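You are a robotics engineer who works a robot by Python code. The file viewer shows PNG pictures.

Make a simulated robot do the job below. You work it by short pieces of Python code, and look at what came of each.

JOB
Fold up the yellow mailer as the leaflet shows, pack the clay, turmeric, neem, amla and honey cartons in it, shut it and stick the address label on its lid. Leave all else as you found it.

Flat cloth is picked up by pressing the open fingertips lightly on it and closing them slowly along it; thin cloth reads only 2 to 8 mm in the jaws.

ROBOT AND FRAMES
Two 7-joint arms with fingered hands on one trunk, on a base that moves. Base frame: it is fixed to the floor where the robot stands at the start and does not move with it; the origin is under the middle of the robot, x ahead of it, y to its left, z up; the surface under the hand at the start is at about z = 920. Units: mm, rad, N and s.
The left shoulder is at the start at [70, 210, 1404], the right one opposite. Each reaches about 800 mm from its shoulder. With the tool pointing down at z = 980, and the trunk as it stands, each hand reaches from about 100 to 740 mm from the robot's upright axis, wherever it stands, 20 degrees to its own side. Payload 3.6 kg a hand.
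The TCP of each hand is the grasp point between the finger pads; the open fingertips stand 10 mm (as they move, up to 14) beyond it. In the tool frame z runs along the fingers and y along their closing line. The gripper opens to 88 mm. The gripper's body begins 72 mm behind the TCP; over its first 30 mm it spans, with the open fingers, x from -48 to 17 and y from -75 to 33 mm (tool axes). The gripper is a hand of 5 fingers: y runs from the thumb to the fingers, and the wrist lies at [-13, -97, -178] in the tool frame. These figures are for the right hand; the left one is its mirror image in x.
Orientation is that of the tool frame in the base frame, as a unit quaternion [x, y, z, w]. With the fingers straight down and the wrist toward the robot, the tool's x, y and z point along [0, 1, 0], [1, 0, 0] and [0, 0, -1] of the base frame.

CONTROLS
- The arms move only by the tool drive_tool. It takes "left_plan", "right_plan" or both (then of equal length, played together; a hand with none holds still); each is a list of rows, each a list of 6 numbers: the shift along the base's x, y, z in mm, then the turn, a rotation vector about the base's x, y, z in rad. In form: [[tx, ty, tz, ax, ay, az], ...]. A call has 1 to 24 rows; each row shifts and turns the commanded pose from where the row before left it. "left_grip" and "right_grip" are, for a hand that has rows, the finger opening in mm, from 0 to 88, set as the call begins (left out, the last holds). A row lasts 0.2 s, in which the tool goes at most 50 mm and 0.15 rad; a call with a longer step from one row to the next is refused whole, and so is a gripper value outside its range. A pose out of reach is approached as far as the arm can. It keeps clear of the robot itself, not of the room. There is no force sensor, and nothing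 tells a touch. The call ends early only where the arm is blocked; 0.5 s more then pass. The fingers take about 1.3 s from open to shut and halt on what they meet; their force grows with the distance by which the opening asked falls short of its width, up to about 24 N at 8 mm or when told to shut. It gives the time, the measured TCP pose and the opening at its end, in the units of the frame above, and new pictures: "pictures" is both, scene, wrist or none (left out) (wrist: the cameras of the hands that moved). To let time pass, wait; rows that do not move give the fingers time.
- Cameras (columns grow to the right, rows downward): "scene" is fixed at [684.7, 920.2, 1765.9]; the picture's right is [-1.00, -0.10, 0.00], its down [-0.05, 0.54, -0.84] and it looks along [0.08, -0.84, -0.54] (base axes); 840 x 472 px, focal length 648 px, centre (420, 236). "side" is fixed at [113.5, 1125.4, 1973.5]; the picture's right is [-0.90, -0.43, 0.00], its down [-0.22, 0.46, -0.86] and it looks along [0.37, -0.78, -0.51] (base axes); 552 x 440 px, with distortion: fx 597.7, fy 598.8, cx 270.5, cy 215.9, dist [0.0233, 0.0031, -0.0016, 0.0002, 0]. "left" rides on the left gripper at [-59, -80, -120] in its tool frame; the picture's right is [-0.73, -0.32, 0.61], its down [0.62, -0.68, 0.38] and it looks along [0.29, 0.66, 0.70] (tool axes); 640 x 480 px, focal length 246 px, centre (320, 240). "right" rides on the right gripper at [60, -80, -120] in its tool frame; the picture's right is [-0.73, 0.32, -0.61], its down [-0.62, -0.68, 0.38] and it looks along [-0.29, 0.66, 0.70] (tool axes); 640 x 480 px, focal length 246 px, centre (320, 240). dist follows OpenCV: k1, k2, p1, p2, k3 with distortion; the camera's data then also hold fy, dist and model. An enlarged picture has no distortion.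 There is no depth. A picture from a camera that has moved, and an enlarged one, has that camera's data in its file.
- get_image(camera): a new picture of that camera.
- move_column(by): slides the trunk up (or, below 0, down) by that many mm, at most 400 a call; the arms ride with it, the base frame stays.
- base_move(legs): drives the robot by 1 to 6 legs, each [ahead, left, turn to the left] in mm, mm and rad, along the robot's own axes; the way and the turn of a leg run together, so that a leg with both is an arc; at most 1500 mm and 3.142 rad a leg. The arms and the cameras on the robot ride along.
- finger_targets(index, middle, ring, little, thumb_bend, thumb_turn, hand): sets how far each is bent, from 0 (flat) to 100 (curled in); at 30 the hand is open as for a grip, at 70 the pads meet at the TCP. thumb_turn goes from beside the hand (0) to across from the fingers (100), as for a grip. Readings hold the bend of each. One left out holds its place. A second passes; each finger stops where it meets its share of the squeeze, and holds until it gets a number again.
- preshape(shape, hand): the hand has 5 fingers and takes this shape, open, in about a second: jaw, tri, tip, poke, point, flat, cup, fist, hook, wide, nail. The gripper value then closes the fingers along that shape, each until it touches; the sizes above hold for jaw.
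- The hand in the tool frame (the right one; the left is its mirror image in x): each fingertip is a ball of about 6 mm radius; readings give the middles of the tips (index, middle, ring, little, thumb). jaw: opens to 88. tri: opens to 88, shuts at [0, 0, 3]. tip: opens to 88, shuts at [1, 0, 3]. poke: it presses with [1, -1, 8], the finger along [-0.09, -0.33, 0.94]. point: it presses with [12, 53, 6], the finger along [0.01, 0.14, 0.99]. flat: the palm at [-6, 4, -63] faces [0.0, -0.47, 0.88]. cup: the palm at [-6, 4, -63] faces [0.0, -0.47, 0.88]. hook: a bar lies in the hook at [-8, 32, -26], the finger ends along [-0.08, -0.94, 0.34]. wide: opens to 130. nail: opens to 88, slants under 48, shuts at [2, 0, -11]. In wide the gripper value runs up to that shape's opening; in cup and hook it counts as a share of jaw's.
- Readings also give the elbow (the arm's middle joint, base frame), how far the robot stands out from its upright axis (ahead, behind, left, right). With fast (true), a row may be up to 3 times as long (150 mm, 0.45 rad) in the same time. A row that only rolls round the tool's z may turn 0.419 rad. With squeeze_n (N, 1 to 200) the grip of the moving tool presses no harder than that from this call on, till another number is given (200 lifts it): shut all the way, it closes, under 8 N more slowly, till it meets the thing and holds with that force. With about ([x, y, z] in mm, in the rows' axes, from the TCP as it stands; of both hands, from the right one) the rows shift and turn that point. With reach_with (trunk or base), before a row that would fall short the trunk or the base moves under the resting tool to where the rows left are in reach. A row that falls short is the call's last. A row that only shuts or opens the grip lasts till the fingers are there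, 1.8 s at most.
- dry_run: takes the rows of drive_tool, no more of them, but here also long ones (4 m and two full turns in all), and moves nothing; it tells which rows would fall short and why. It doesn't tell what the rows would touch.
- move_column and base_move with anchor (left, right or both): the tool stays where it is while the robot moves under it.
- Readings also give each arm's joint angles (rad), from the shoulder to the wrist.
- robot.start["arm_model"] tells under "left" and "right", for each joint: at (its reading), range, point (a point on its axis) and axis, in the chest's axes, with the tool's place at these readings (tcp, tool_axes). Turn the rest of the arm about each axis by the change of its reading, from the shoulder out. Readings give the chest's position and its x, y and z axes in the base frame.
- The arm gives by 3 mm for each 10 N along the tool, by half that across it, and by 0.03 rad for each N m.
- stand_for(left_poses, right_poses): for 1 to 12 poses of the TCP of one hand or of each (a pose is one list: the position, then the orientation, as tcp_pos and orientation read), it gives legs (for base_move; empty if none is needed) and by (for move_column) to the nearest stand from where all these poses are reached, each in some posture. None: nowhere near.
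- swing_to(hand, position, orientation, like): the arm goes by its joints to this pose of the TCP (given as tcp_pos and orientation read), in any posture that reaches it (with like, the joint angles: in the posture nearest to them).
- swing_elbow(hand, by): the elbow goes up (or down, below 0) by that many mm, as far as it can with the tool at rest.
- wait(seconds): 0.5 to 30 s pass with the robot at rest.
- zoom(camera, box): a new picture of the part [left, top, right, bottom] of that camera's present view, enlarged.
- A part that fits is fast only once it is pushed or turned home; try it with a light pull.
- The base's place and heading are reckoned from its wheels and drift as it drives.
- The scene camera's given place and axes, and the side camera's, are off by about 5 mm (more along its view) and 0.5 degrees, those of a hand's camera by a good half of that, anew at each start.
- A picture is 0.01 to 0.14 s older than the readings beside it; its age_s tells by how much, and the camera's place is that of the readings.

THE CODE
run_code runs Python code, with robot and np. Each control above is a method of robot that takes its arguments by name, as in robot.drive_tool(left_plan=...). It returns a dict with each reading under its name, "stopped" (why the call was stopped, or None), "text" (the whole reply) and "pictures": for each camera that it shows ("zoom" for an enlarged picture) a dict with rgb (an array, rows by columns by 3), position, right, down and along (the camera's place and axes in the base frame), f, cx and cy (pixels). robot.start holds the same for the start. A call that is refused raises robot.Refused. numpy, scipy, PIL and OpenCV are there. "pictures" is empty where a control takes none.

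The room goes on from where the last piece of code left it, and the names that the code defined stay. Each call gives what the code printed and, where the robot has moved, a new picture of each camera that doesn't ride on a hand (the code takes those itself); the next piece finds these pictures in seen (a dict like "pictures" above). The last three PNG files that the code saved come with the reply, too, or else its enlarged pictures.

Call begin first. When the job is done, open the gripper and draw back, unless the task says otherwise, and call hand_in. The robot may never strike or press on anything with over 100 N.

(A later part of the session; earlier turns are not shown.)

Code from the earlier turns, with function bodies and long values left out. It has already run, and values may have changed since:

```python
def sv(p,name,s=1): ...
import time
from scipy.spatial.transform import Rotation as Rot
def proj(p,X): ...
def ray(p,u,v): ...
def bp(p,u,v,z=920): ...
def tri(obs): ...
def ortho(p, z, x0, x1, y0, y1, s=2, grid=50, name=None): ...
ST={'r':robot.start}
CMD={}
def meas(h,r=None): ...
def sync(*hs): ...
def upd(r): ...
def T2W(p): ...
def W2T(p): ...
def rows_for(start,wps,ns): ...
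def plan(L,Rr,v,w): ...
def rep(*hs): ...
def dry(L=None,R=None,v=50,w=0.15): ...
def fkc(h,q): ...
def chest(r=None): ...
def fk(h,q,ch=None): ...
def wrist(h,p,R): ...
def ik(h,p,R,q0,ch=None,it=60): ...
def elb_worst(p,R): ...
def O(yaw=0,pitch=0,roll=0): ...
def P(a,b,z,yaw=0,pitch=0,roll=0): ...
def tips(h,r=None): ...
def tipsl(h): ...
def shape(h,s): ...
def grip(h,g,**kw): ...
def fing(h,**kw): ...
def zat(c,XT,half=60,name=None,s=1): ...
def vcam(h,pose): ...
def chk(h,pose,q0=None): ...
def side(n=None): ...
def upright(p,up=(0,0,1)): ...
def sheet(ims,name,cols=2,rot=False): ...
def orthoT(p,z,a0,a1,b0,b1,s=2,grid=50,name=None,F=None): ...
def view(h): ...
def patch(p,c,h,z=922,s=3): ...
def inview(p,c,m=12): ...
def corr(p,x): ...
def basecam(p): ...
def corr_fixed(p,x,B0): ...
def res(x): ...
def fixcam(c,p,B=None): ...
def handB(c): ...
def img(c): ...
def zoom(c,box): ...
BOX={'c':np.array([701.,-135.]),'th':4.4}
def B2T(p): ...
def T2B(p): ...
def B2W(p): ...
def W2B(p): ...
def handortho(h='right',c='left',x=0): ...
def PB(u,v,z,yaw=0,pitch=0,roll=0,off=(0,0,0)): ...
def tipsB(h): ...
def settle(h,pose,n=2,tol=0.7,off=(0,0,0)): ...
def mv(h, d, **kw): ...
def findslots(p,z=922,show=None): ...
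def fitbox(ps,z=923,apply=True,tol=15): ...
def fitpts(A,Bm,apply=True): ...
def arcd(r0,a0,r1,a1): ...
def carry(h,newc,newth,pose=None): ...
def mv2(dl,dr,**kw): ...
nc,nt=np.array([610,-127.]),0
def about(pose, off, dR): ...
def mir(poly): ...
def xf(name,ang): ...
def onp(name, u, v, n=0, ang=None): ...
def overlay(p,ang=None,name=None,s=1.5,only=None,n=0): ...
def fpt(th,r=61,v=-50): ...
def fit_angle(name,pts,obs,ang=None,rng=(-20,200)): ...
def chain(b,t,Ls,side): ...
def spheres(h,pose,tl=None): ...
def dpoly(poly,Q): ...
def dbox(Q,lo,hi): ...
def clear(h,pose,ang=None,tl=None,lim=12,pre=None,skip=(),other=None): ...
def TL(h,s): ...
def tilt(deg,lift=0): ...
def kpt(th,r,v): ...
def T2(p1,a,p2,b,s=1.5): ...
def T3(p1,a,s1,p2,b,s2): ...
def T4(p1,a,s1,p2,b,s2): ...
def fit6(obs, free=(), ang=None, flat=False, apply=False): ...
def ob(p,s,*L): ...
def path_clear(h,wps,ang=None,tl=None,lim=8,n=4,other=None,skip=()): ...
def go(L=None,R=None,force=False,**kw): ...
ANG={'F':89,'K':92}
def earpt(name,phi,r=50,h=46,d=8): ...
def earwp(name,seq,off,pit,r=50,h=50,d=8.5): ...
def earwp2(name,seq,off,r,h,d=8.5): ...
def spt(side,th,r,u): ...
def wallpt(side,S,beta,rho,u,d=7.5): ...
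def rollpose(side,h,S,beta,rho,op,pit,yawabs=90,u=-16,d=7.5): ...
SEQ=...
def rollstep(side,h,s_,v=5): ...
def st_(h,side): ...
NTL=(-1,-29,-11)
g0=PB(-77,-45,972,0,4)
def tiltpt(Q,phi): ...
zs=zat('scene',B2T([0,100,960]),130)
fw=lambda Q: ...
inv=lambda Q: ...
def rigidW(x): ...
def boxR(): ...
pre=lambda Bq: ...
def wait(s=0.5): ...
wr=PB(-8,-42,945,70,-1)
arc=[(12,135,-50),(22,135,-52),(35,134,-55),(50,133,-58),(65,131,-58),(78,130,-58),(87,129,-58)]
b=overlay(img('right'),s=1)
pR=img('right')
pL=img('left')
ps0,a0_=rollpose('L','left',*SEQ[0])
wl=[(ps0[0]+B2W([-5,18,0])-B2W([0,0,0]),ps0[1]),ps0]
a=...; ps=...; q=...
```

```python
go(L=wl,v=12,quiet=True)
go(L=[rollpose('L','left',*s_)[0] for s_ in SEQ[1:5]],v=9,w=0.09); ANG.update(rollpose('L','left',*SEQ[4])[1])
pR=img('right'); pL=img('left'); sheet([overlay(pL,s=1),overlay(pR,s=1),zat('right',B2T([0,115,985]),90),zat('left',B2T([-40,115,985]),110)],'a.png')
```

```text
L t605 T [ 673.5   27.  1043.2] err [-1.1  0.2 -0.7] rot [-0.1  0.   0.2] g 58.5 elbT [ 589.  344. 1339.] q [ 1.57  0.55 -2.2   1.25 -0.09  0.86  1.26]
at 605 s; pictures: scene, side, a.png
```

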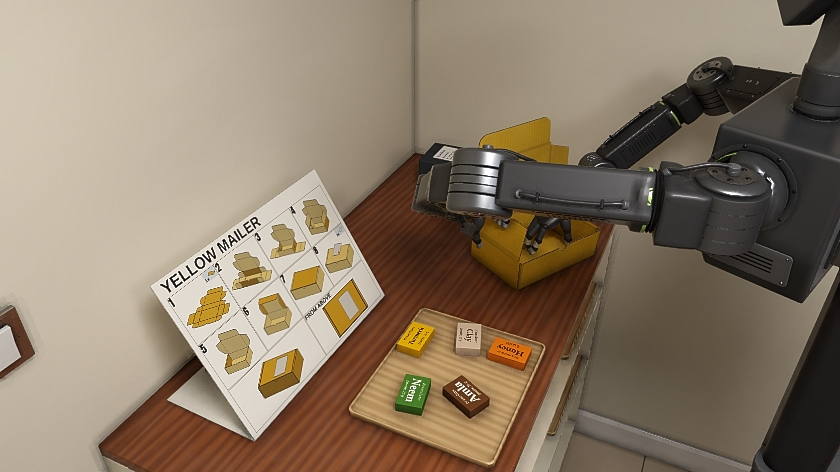

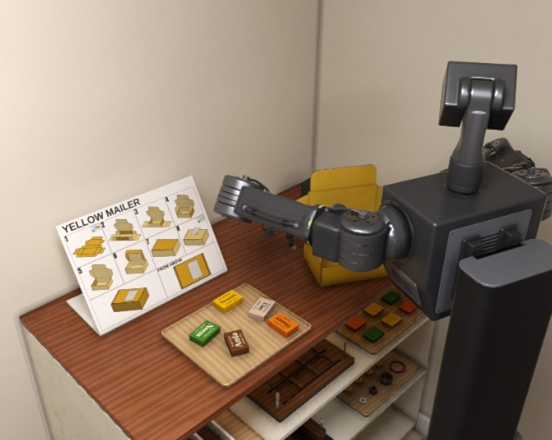

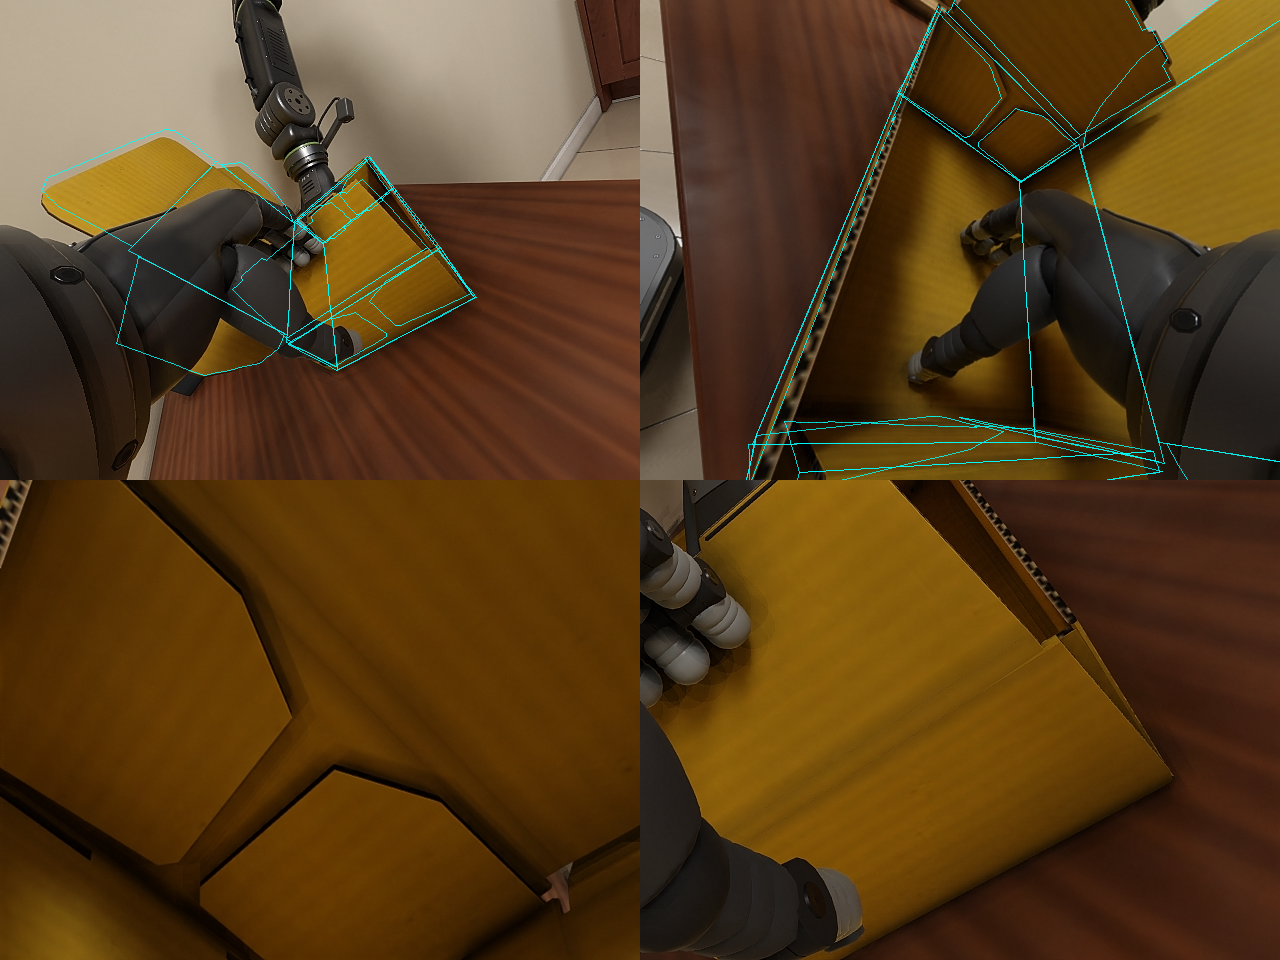

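```python
go(L=[rollpose('L','left',*s_)[0] for s_ in SEQ[5:9]],v=6); ANG.update(rollpose('L','left',*SEQ[8])[1]); st_('left','L')
pR=img('right'); pL=img('left'); sheet([overlay(pL,s=1,only=['SL','TL','IL','F']),overlay(pR,s=1,only=['SL','TL','IL','F']),zat('right',B2T([0,115,985]),90),zat('left',B2T([-60,100,985]),110)],'a.png')
```

```text
L t609 T [648.8 -20.7 996.4] err [-1.1 -1.   1.4] rot [-0.3  0.   0.1] g 60.0 elbT [ 585.  297. 1298.] q [ 1.43  0.38 -2.15  1.09 -0.1   0.87  1.21]
g 60.0 idx w,z 60.2 82.8 thumb -6.6 60.7 err [-0.5 -1.4  1.4]
at 609 s; pictures: scene, side, a.png
```

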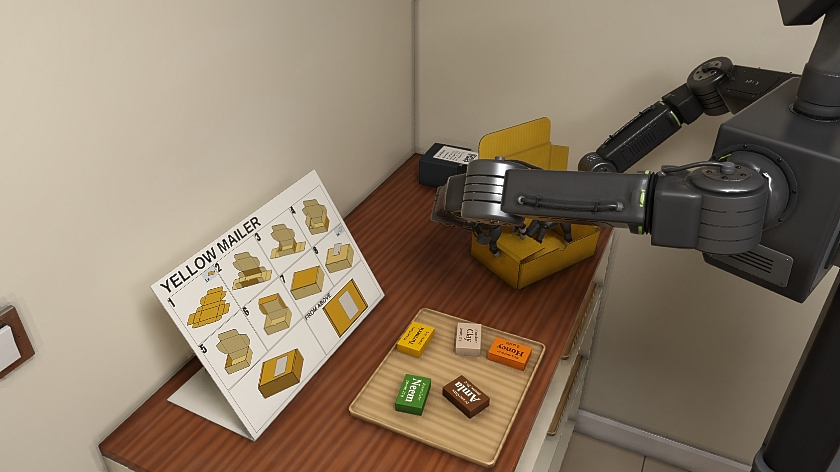

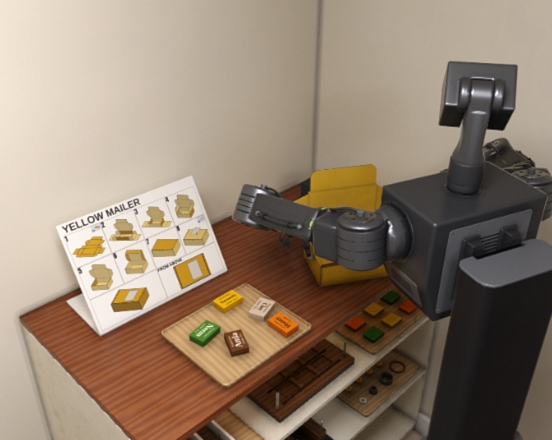

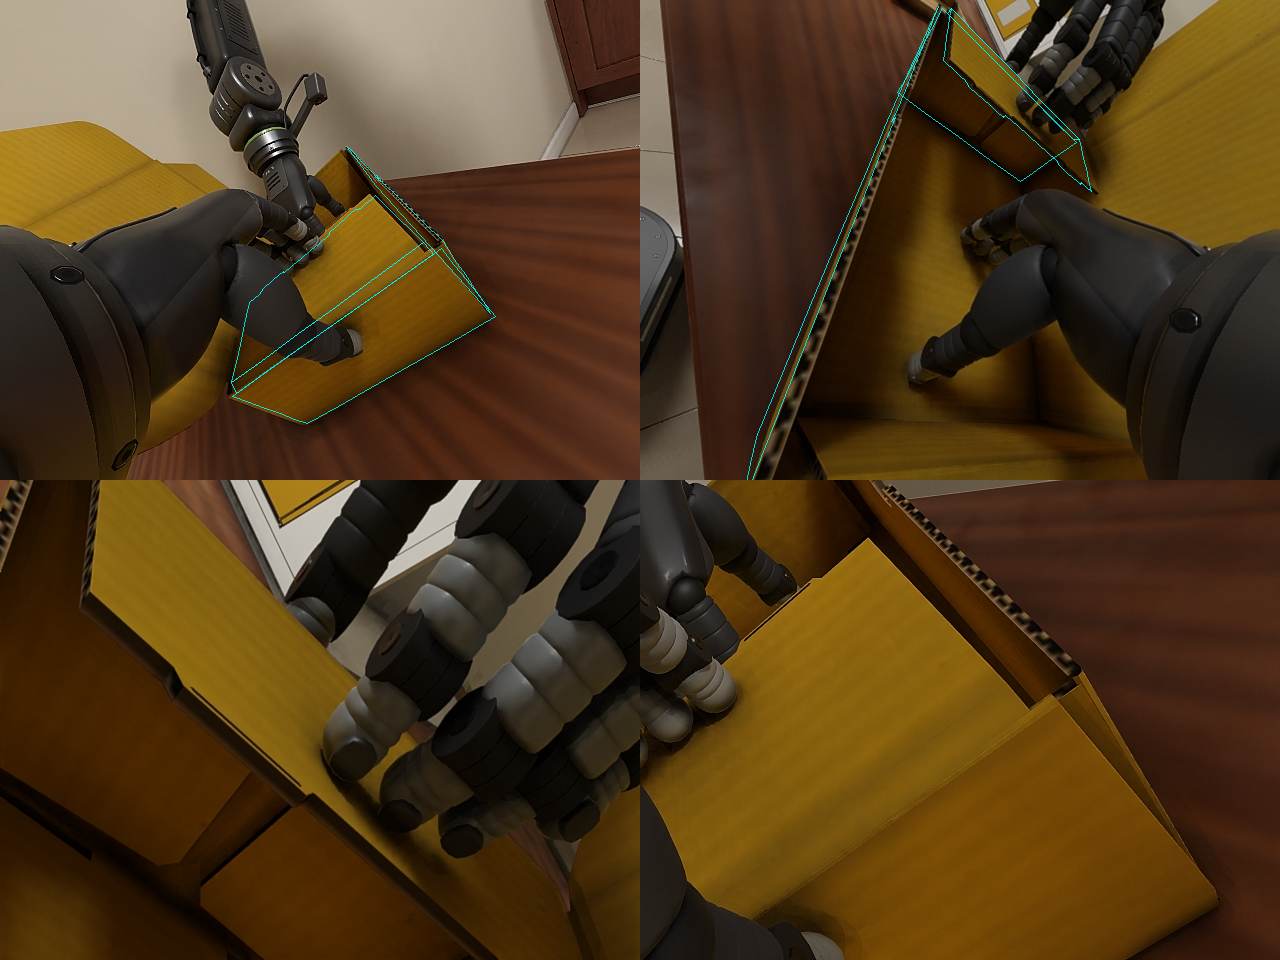

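```python
for s_ in SEQ[9:13]: rollstep('L','left',s_)
wait()
pR=img('right'); pL=img('left'); sheet([overlay(pL,s=1,only=['SL','TL','IL','F']),overlay(pR,s=1,only=['SL','TL','IL','F']),zat('right',B2T([0,100,935]),70),zat('left',B2T([-60,100,985]),110)],'a.png')
```

```text
105 g 57.0 idx w,z 57.2 69.4 thumb -9.4 52.2 err [-1.3  0.9  1.4]
120 g 45.0 idx w,z 49.1 55.2 thumb -6.9 48.2 err [-1.   1.3  2.2]
135 g 45.1 idx w,z 49.9 43.7 thumb -8.2 39.4 err [-0.7 -1.7  2.5]
150 g 33.6 idx w,z 36.7 31.9 thumb -6.0 29.9 err [-0.8  1.   0.9]
at 614 s; pictures: scene, side, a.png
```

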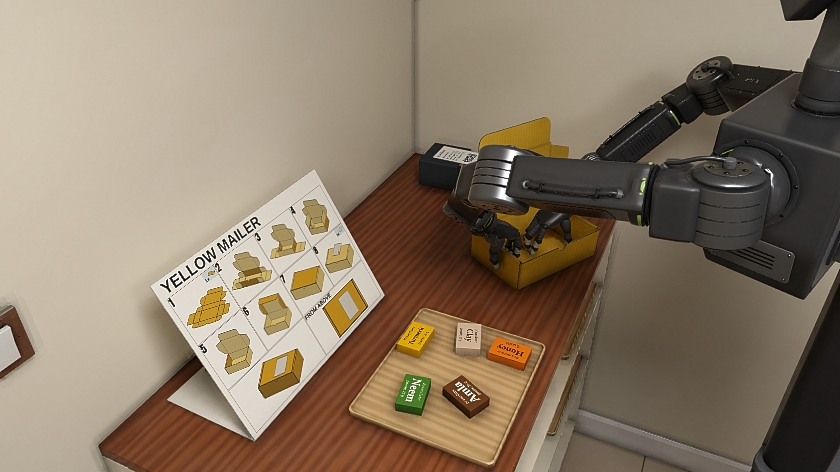

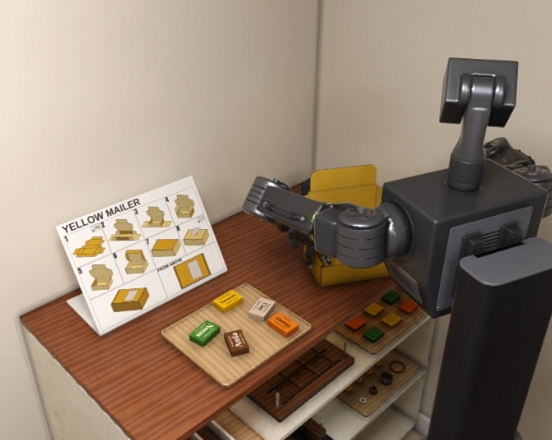

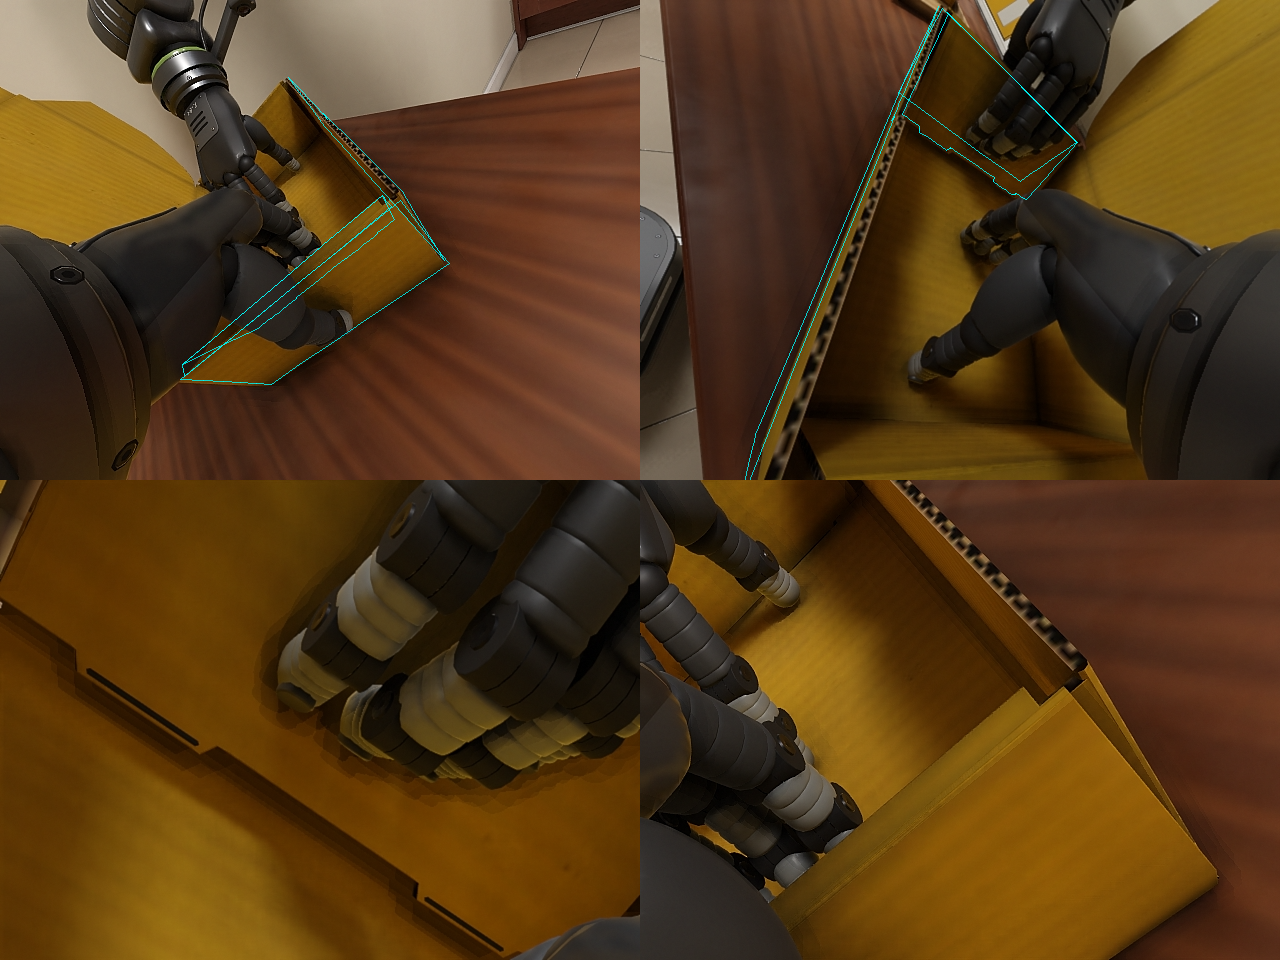

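```python
def shiftB(ps,d): return (ps[0]+B2W(d)-B2W([0,0,0]),ps[1])
go(L=shiftB(rollpose('L','left',*SEQ[13])[0],[0,0,4]),v=4,lg=24,quiet=True); wait(); st_('left','L')
go(L=shiftB(rollpose('L','left',*SEQ[14])[0],[0,-2,9]),v=2,w=0.03,lg=11,quiet=True); wait(); st_('left','L')
a=zat('right',B2T([0,105,930]),70)
grip('left',0,squeeze_n=200); wait(); st_('left','L')
b=zat('right',B2T([0,105,930]),70); sheet([a,b],'a.png')
```

```text
g 24.5 idx w,z 29.8 27.2 thumb -5.3 28.0 err [ 0.4 -1.9  1.2]
g 19.4 idx w,z 25.1 28.4 thumb -4.5 31.4 err [-0.5 -3.7  2.1]
g 19.4 idx w,z 24.9 28.4 thumb -4.6 31.4 err [-0.5 -3.5  2.1]
at 618 s; pictures: scene, side, a.png
```

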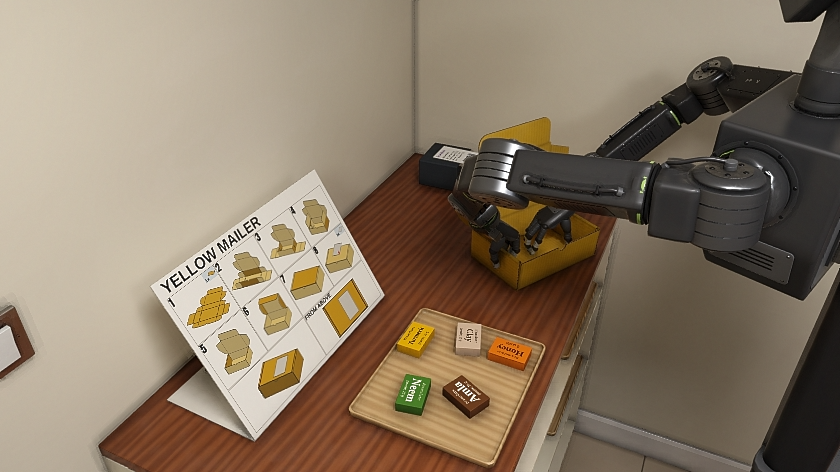

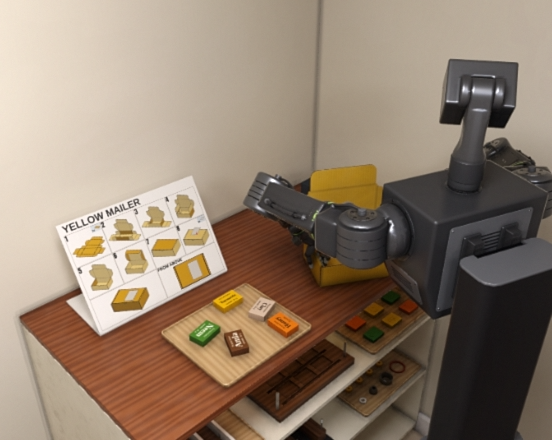

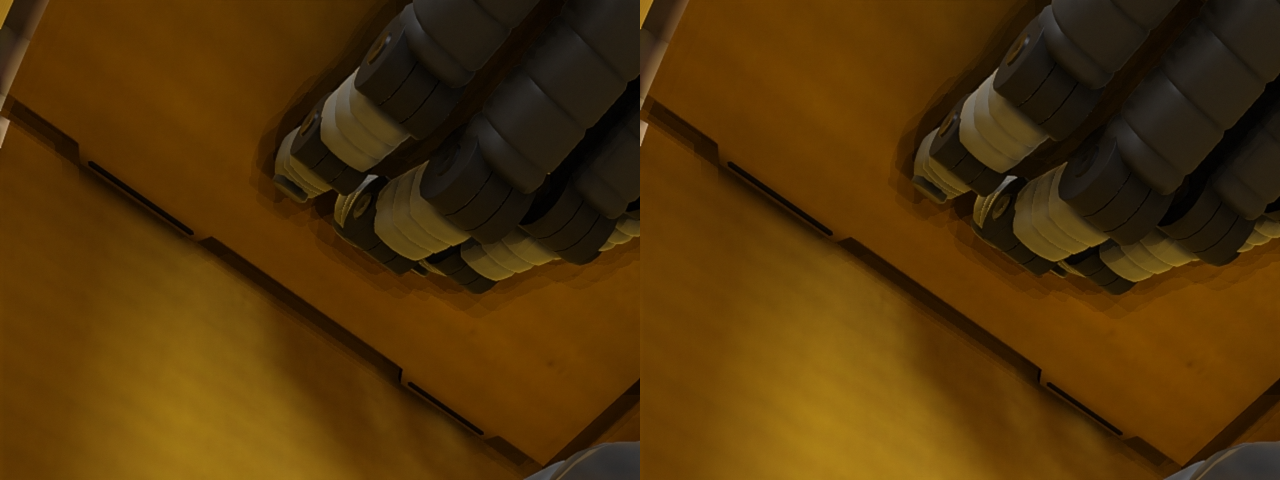

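```python
def atu(p,px,py,u0):
    o,d=ray(p,px,py); o_=W2B(o); d_=W2B(o+d)-o_; return (o_+d_*(u0-o_[0])/d_[0]).round(1)
z1=zat('right',B2T([40,95,925]),24); z2=zat('right',B2T([-40,95,925]),24); z3=zat('left',B2T([-60,112,990]),50); z4=zat('right',B2T([-70,112,985]),40)
sheet([z1,z2,z3,z4],'a.png')
print(atu(b,401,385,27),atu(b,483,441,53), W2B(bp(b,401,385,923)).round(1),W2B(bp(b,483,441,923)).round(1),W2B(bp(b,81,166,923)).round(1),W2B(bp(b,192,241,923)).round(1))
```

```text
[ 27.   85.1 925.8] [ 53.   86.3 925.1] [ 29.5  89.1 923. ] [ 55.3  89.3 923. ] [-51.5  88.5 923. ] [-26.4  89.  923. ]
at 618 s; pictures: a.png
```

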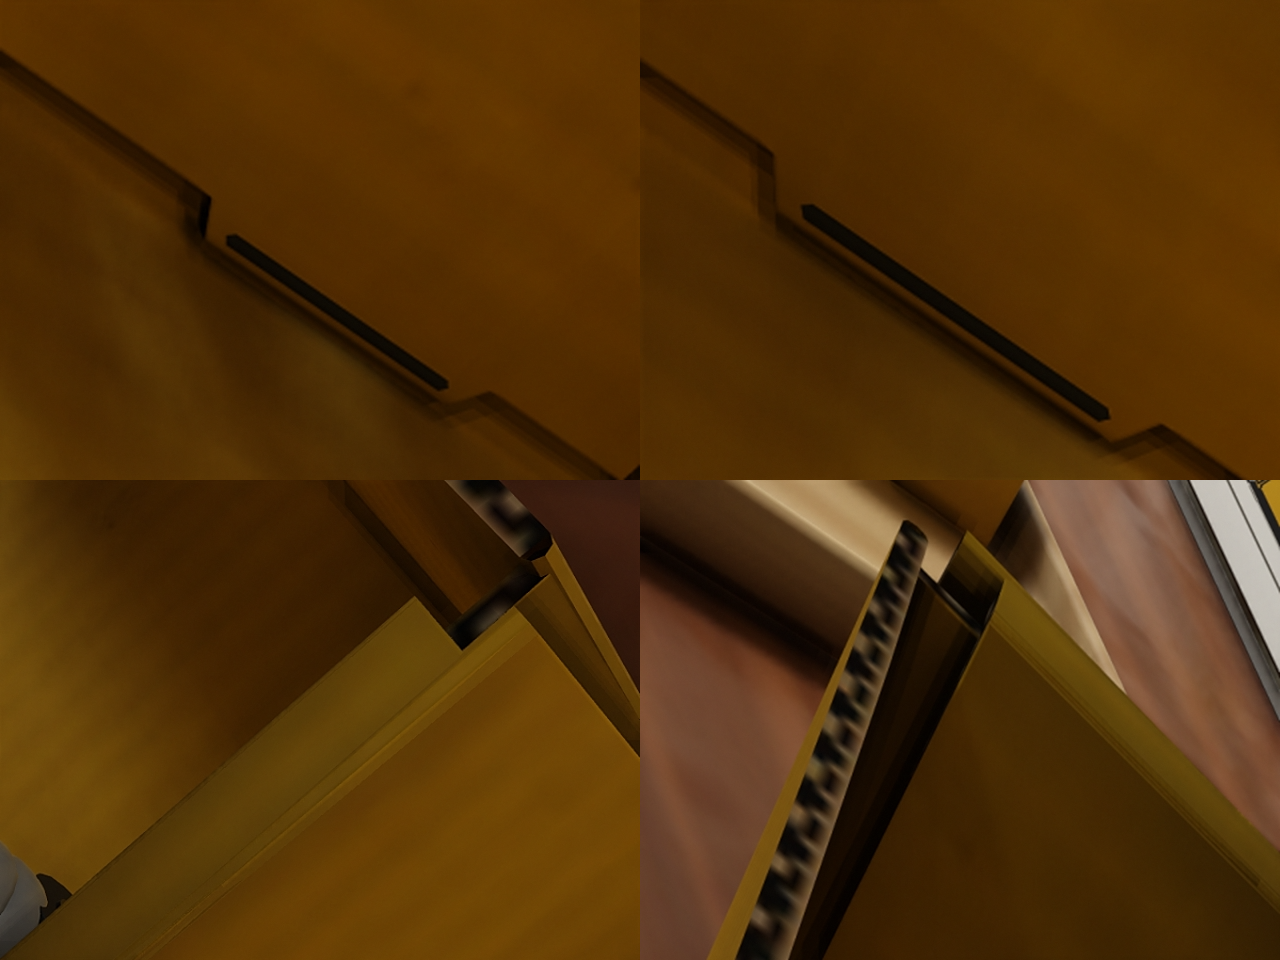

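```python
for i in range(4):
    mv('left',[0,-0.7 if i<2 else 0,2],v=1,quiet=True); wait(); st_('left','L')
    if ST['r']['left_grip_width']<13: break
b=zat('right',B2T([0,105,930]),70); sheet([b,img('left')],'a.png')
```

```text
g 15.7 idx w,z 20.0 27.4 thumb -4.7 29.9 err [-0.  -1.4 -1.3]
g 8.8 idx w,z 14.4 29.3 thumb -1.7 32.6 err [-0.1  1.2 -1.4]
at 621 s; pictures: scene, side, a.png
```

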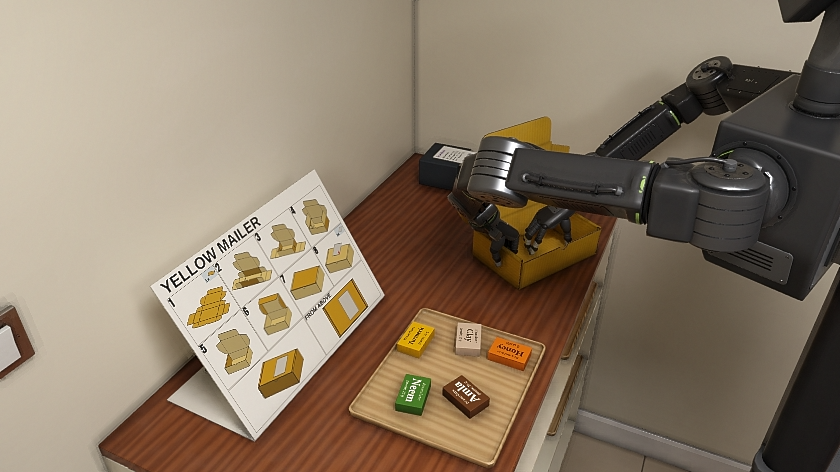

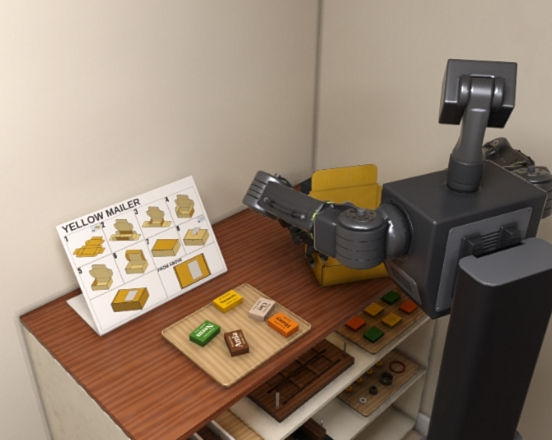

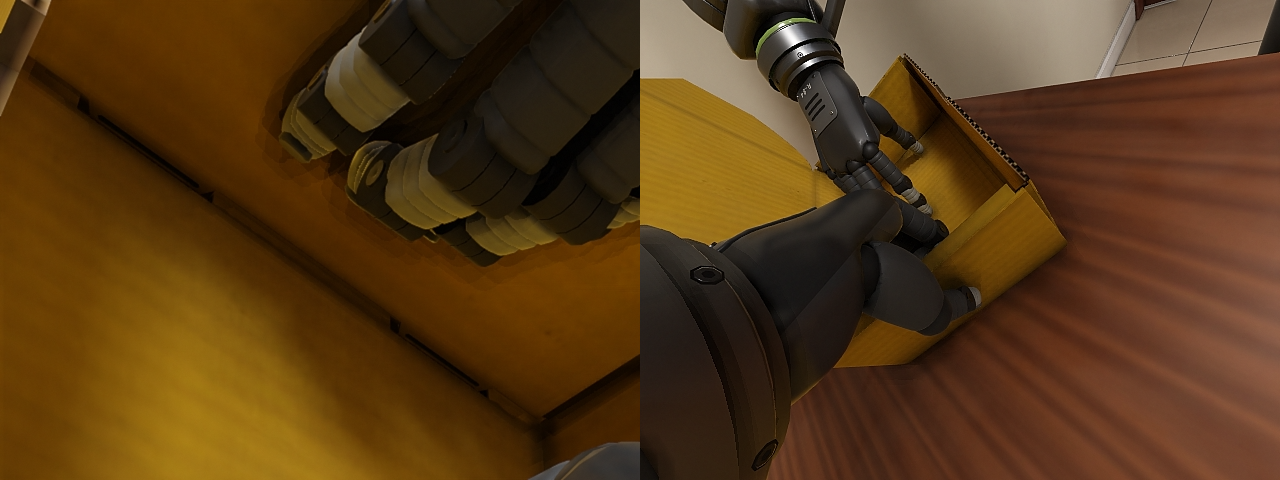

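```python
mv('left',[0,1,-5],v=1.5,quiet=True); wait(); st_('left','L')
mv('left',[0,0,2],v=1.5,quiet=True)
grip('left',20); wait(); a=zat('right',B2T([0,105,930]),70)
grip('left',45); wait(); st_('left','L'); ST['left_op']=45; b=zat('right',B2T([0,105,930]),70)
ANG.update(SL=90,TL=90,IL=90)
mv('left',[0,0,85],v=25,quiet=True); mv('right',[0,0,110],v=25,quiet=True)
pL=img('left'); pR=img('right')
sheet([a,b,overlay(pL,s=1),overlay(pR,s=1)],'a.png')
```

```text
g 6.8 idx w,z 16.2 28.4 thumb 0.1 31.8 err [-0.3 -1.6  2.5]
g 44.2 idx w,z 33.4 27.7 thumb -23.6 32.0 err [-2.2  0.2  1. ]
at 632 s; pictures: scene, side, a.png
```

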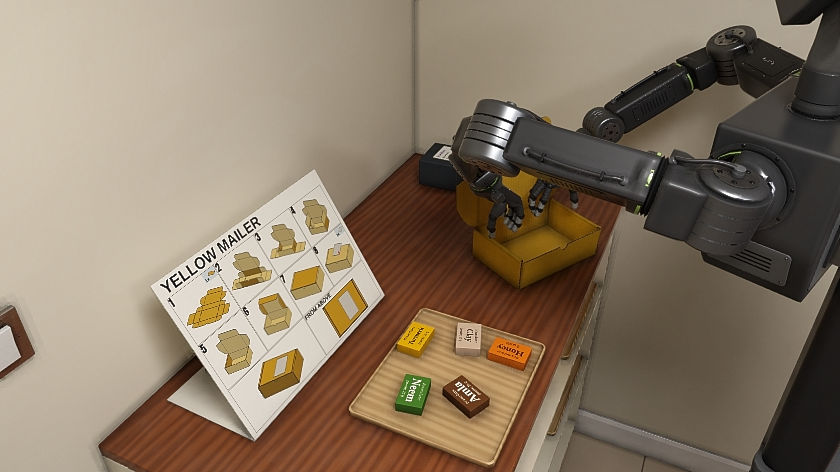

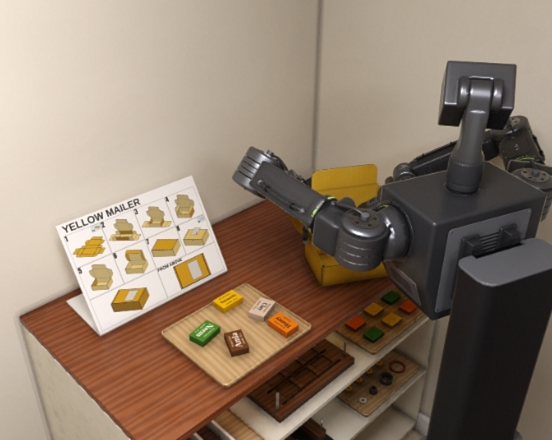

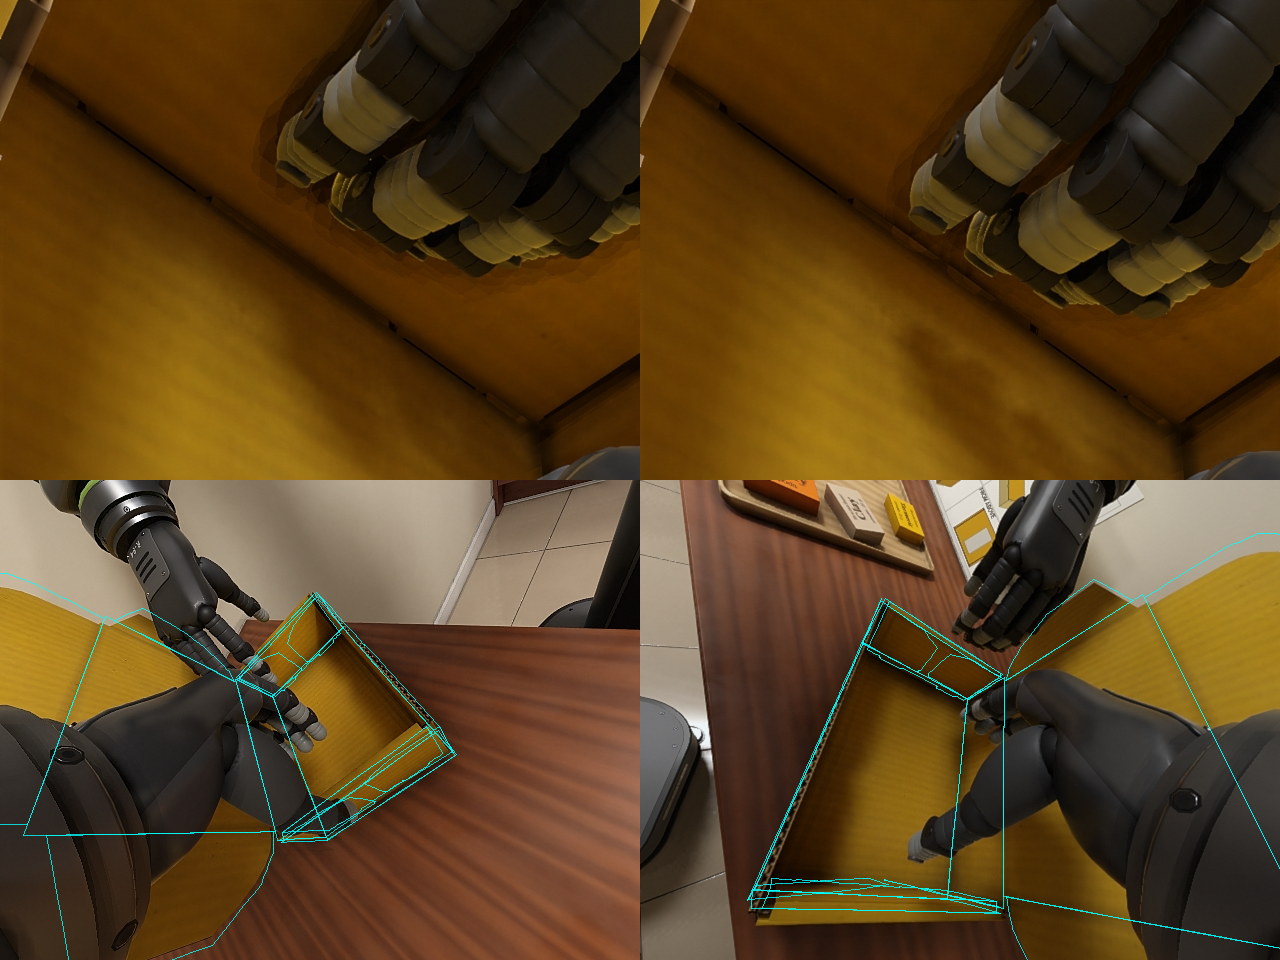

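```python
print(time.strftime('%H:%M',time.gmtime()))
BOX['c']=B2T([0,-5,0])[:2]
wr=[PB(-60,-110,1080,55,5),PB(-140,-190,1090,25,15)]; path_clear('right',wr,other=(CMD['left'],),lim=20); go(R=wr)
g0=PB(-8,115,958,-90,0); path_clear('left',[g0],lim=8); go(L=g0,v=25,quiet=True); settle('left',g0)
grip('left',0,squeeze_n=18); wait(); print(ST['r']['left_grip_width'])
nc=np.array([650,-48.]); nt=-20
ps=carry('left',nc,nt); print(chk('left',ps)); go(L=ps,v=8,w=0.03); BOX['c']=nc; BOX['th']=nt
grip('left',45,squeeze_n=200); wait(); mv('left',[0,0,80],v=25,quiet=True)
pL=img('left'); pR=img('right'); sheet([overlay(pL,s=1),overlay(pR,s=1)],'a.png')
```

```text
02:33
0  | e0.0 q[ 1.74  1.16 -2.16  2.22  0.92 -0.52  0.61] elb[ 188. -394. 1364.] wr[ 405. -234. 1249.]
1  | e76.0 q[ 1.64  1.58 -2.31  2.36  0.06 -0.48  1.37] elb[  57. -385. 1337.] wr[ 287. -270. 1197.]
Traceback (most recent call last):
  File "code118", line 3, in <module>
    wr=[PB(-60,-110,1080,55,5),PB(-140,-190,1090,25,15)]; path_clear('right',wr,other=(CMD['left'],),lim=20); go(R=wr)
                                                                                                              ~~^^^^^^
  File "code62", line 11, in go
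    raise RuntimeError('precheck %s e%.1f elb%s wr%s q%s at %s'%(h,e,eb.round(0),wr.round(0),q.round(2),W2T(p).round(0)))
RuntimeError: precheck right e0.0 elb[ 188. -394. 1364.] wr[ 405. -234. 1249.] q[ 1.74  1.16 -2.16  2.22  0.92 -0.52  0.61] at [ 502. -176. 1080.]
at 632 s; pictures: none, as the robot has not moved
```

```python
rep('right')
for w_ in [PB(-50,-120,1090,60,0),PB(-40,-150,1090,60,0),PB(-60,-130,1060,50,8)]: print(chk('right',w_),clear('right',w_,lim=30))
upd(robot.swing_elbow(hand='right',by=-150)); rep('right')
for w_ in [PB(-50,-120,1090,60,0),PB(-40,-150,1090,60,0),PB(-60,-130,1060,50,8)]: print(chk('right',w_),clear('right',w_,lim=30))
```

```text
R t632 T [ 584.3 -139.3 1036.1] err [-1.9 -1.4 -1.2] rot [0. 0. 0.] g 80.2 elbT [ 305. -351. 1359.] q [ 1.65  0.74 -2.12  1.78  1.56 -0.44 -0.07]
e0.0 q[ 1.86  1.11 -2.22  2.14  1.29 -0.54  0.27] elb[ 199. -391. 1383.] wr[ 427. -248. 1268.] 
e0.0 q[ 1.86  1.19 -2.22  2.1   1.44 -0.55  0.05] elb[ 175. -395. 1377.] wr[ 420. -279. 1268.] 
e0.1 q[ 1.58  1.25 -2.08  2.23  0.69 -0.49  0.76] elb[ 161. -396. 1342.] wr[ 382. -245. 1223.] 
R t633 T [ 584.2 -139.1 1036.4] err [-1.9 -1.3 -0.9] rot [ 0.1 -0.   0. ] g 80.2 elbT [ 255. -334. 1208.] q [ 0.85  0.75 -1.05  1.78  1.21 -1.03 -0.24]
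e0.1 q[ 0.76  1.11 -0.93  2.14  1.2  -1.    0.05] elb[ 166. -380. 1256.] wr[ 427. -248. 1268.] 
e0.0 q[ 0.74  1.19 -0.91  2.1   1.3  -0.95 -0.06] elb[ 148. -385. 1269.] wr[ 420. -279. 1268.] 
e0.1 q[ 0.53  1.21 -0.9   2.23  0.88 -0.75  0.34] elb[ 124. -380. 1255.] wr[ 382. -245. 1223.]
at 633 s; pictures: scene, side
```

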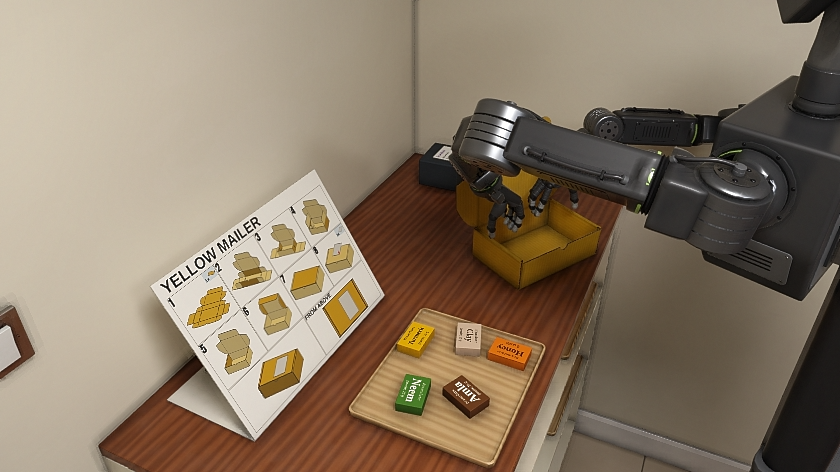

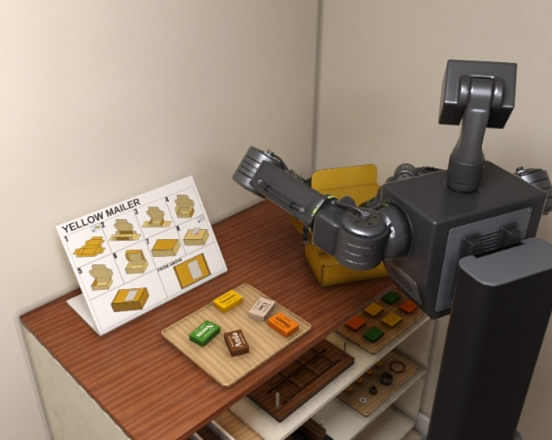

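```python
go(R=PB(-50,-112,1050,58,6))
g0=PB(-8,115,958,-90,0); path_clear('left',[g0],lim=8); go(L=g0,v=25,quiet=True); settle('left',g0)
grip('left',0,squeeze_n=18); wait(); print(ST['r']['left_grip_width'])
nc=np.array([650,-48.]); nt=-20
ps=carry('left',nc,nt); print(chk('left',ps)); go(L=ps,v=8,w=0.03); BOX['c']=nc; BOX['th']=nt
grip('left',45,squeeze_n=200); wait(); mv('left',[0,0,80],v=25,quiet=True)
pL=img('left'); pR=img('right'); sheet([overlay(pL,s=1),overlay(pR,s=1)],'a.png')
```

```text
R t634 T [ 508.7 -186.6 1050. ] err [-0.4 -3.9  0. ] rot [ 0.1 -0.3  0.1] g 80.2 elbT [ 149. -375. 1239.] q [ 0.6   1.12 -0.94  2.13  1.05 -0.78  0.08]
0  | e0.0 q[ 1.45  0.29 -2.2   1.07 -0.48  0.75  1.54] elb[ 584.  267. 1303.] wr[ 720.   69. 1136.]
0.0
e0.0 q[ 1.49  0.5  -2.24  1.24 -0.49  0.63  1.59] elb[ 588.  331. 1316.] wr[ 727.  148. 1134.]
L t643 T [680.7  63.1 957.1] err [-1.4  1.5  0.8] rot [ 0.1 -0.1  0. ] g 0.5 elbT [ 587.  337. 1324.] q [ 1.5   0.51 -2.25  1.27 -0.5   0.62  1.6 ]
at 646 s; pictures: scene, side, a.png
```

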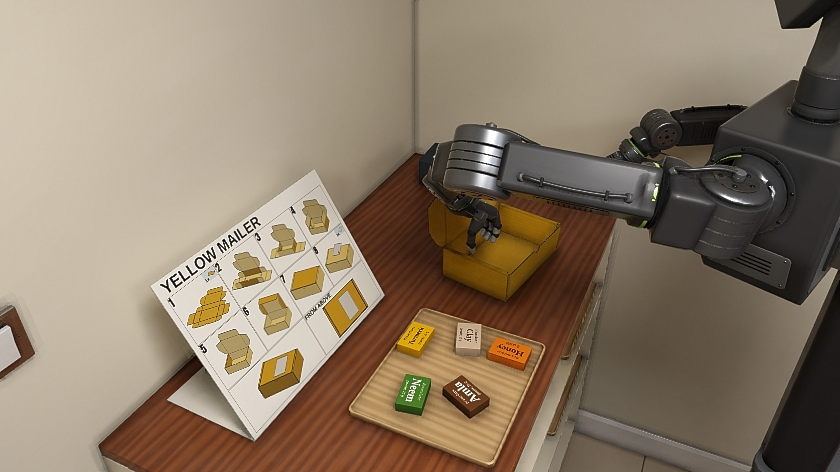

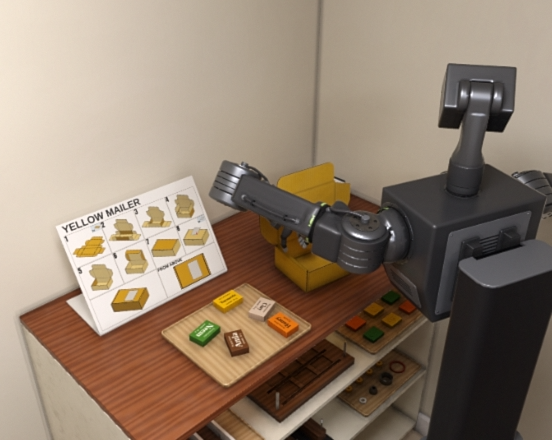

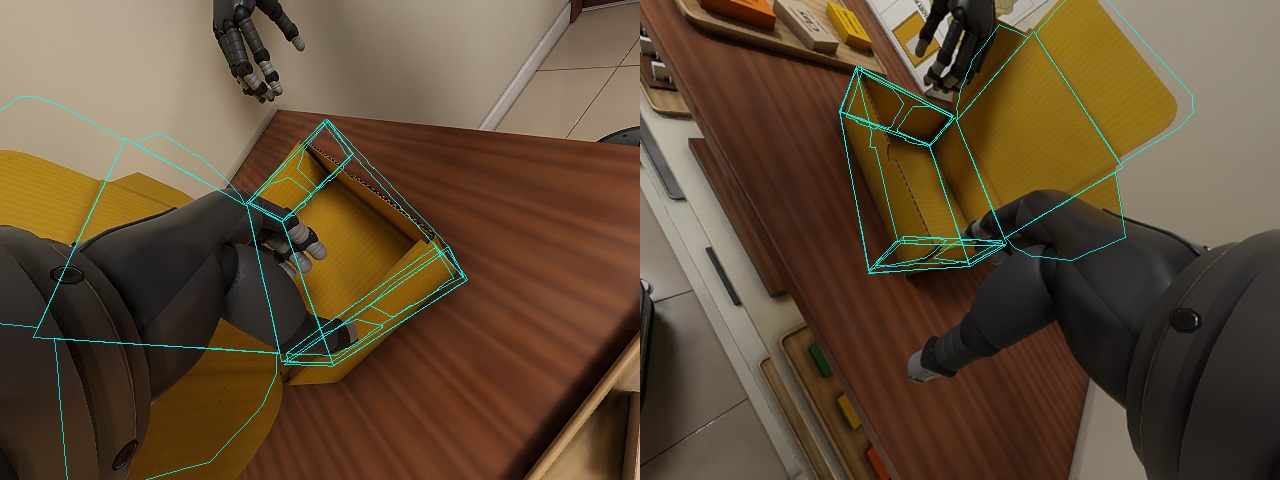

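```python
wl=[PB(-30,160,1060,-80,0),P(600,230,1060,-45,0)]; path_clear('left',wl,lim=25); go(L=wl,lg=75)
pL=img('left'); zs=zat('scene',[645,330,950],105); zb=zat('scene',B2T([0,0,960]),85); pR=zat('right',B2T([0,0,960]),140)
sv(zs,'a.png',1.6); sv(pL,'b.png',2); sheet([zb,pR],'c.png')
```

```text
0  | e0.0 q[ 1.88  0.73 -2.4   1.65 -0.57  0.55  1.9 ] elb[ 571.  407. 1402.] wr[ 706.  206. 1238.]
1  | e108.3 q[ 1.94  1.45 -2.53  2.01 -1.18  0.27  2.64] elb[ 442.  572. 1347.] wr[ 606.  389. 1188.]
Traceback (most recent call last):
  File "code121", line 1, in <module>
    wl=[PB(-30,160,1060,-80,0),P(600,230,1060,-45,0)]; path_clear('left',wl,lim=25); go(L=wl,lg=75)
                                                                                     ~~^^^^^^^^^^^^
  File "code62", line 11, in go
    raise RuntimeError('precheck %s e%.1f elb%s wr%s q%s at %s'%(h,e,eb.round(0),wr.round(0),q.round(2),W2T(p).round(0)))
RuntimeError: precheck left e111.3 elb[ 448.  568. 1348.] wr[ 606.  387. 1180.] q[ 1.91  1.42 -2.54  2.   -1.08  0.22  2.56] at [ 600.  230. 1060.]
at 646 s; pictures: none, as the robot has not moved
```

```python
upd(robot.swing_elbow(hand='left',by=-90)); rep('left')
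wl=[PB(-30,160,1060,-80,0),P(610,230,1060,-50,0)]; path_clear('left',wl,lim=25); go(L=wl,lg=75)
pL=img('left'); zs=zat('scene',[645,330,950],105); zb=zat('scene',B2T([0,0,960]),85); pR=zat('right',B2T([0,0,960]),140)
sv(zs,'a.png',1.6); sv(pL,'b.png',2); sheet([zb,pR],'c.png')
```

```text
L t648 T [ 681.6   63.2 1038.4] err [-0.4  1.6  2.1] rot [-0.1 -0.2 -0.1] g 44.0 elbT [ 573.  392. 1282.] q [ 1.29  0.71 -1.57  1.45 -1.2   0.96  2.09]
0  | e0.2 q[ 1.33  0.9  -1.59  1.65 -1.26  0.89  2.29] elb[ 553.  448. 1299.] wr[ 706.  206. 1238.]
1  | e79.7 q[ 2.01  1.46 -2.5   2.06 -1.4   0.42  2.84] elb[ 439.  575. 1350.] wr[ 609.  377. 1218.]
Traceback (most recent call last):
  File "code122", line 2, in <module>
    wl=[PB(-30,160,1060,-80,0),P(610,230,1060,-50,0)]; path_clear('left',wl,lim=25); go(L=wl,lg=75)
                                                                                     ~~^^^^^^^^^^^^
  File "code62", line 11, in go
    raise RuntimeError('precheck %s e%.1f elb%s wr%s q%s at %s'%(h,e,eb.round(0),wr.round(0),q.round(2),W2T(p).round(0)))
RuntimeError: precheck left e81.8 elb[ 441.  573. 1351.] wr[ 611.  378. 1215.] q[ 2.    1.45 -2.5   2.05 -1.37  0.4   2.81] at [ 610.  230. 1060.]
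at 648 s; pictures: scene, side
```

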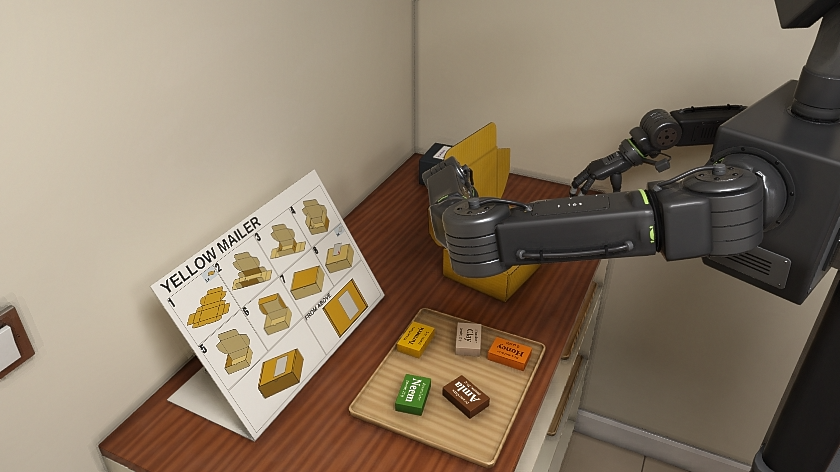

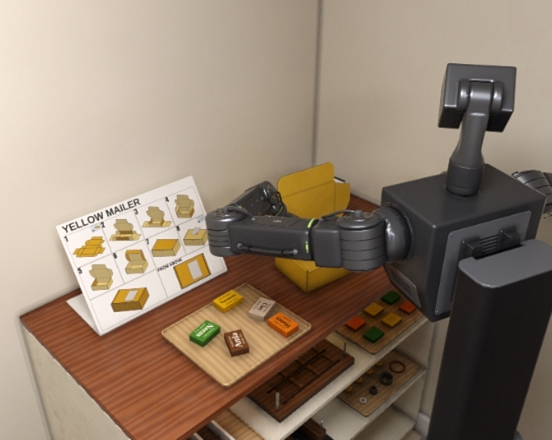

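```python
def simpath(h,wps,n=6,show=True):
    p,R=CMD[h]; q=np.array(ST['r'][h+'_joint angles']); worst=0
    for (t,Q) in wps:
        for s in np.arange(1,n+1)/n:
            q,e,pts=ik(h,p+(t-p)*s,Rot.from_rotvec((Q*R.inv()).as_rotvec()*s)*R,q); worst=max(worst,e)
        if show: print('e%.1f'%worst,q.round(2),W2T(pts[3]).round(0),W2T(pts[5]).round(0))
        p,R=t,Q
    return worst
wl=[P(660,110,1060,-95,25),P(640,160,1060,-70,32),P(650,200,1060,-35,28),P(650,230,1060,-30,0)]
simpath('left',wl); path_clear('left',wl,lim=30)
```

```text
e0.0 [ 0.98  1.04 -1.32  1.7  -0.83  0.66  1.83] [ 511.  493. 1256.] [ 687.  271. 1180.]
e0.2 [ 0.6   1.31 -1.14  2.04 -0.63  0.12  1.7 ] [ 446.  558. 1271.] [ 592.  330. 1160.]
e0.2 [ 0.85  1.38 -1.52  2.31 -0.33 -0.71  1.65] [ 446.  564. 1293.] [ 519.  307. 1172.]
e0.2 [ 1.15  1.34 -1.54  2.25  0.71 -0.93  1.01] [ 467.  552. 1311.] [ 572.  289. 1238.]
0  | e0.1 q[ 0.98  1.05 -1.33  1.7  -0.83  0.66  1.83] elb[ 512.  493. 1256.] wr[ 687.  271. 1180.]
1  | e0.0 q[ 0.54  1.31 -1.07  2.04 -0.75  0.13  1.81] elb[ 443.  558. 1267.] wr[ 592.  330. 1160.]
2  | e0.1 q[ 1.06  1.37 -1.76  2.31 -0.36 -0.73  1.71] elb[ 453.  561. 1302.] wr[ 519.  307. 1172.]
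3  | e132.6 q[ 1.3   1.5  -1.81  1.91 -1.28  0.33  2.85] elb[ 430.  578. 1330.] wr[ 629.  413. 1193.]
at 648 s; pictures: none, as the robot has not moved
```

```python
def dense(h,wps,dang=12,dpos=60):
    p,R=CMD[h]; out=[]
    for t,Q in ([wps] if isinstance(wps,tuple) else wps):
        rv=(Q*R.inv()).as_rotvec(); n=int(max(1,np.ceil(np.degrees(np.linalg.norm(rv))/dang),np.ceil(np.linalg.norm(t-p)/dpos)))
        out+=[(p+(t-p)*s,Rot.from_rotvec(rv*s)*R) for s in np.arange(1,n+1)/n]; p,R=t,Q
    return out
go(L=dense('left',wl[:3]),lg=75)
go(L=dense('left',wl[3]))
pL=img('left'); zs=zat('scene',[645,330,950],105); zb=zat('scene',B2T([0,0,960]),85); pR=zat('right',B2T([0,0,960]),140)
sv(zs,'a.png',1.6); sv(pL,'b.png',2); sheet([zb,pR],'c.png')
```

```text
L t652 T [ 648.9  200.9 1062.1] err [-1.1  0.9  2.1] rot [ 0.2 -0.3  0.2] g 75.5 elbT [ 435.  566. 1289.] q [ 0.56  1.37 -1.24  2.3  -0.34 -0.69  1.6 ]
L t654 T [ 648.4  229.9 1061.7] err [-1.6 -0.1  1.7] rot [ 0.1 -0.3 -0.1] g 75.5 elbT [ 456.  555. 1303.] q [ 0.87  1.34 -1.25  2.26  0.68 -0.95  0.96]
at 654 s; pictures: scene, side, a.png, b.png, c.png
```

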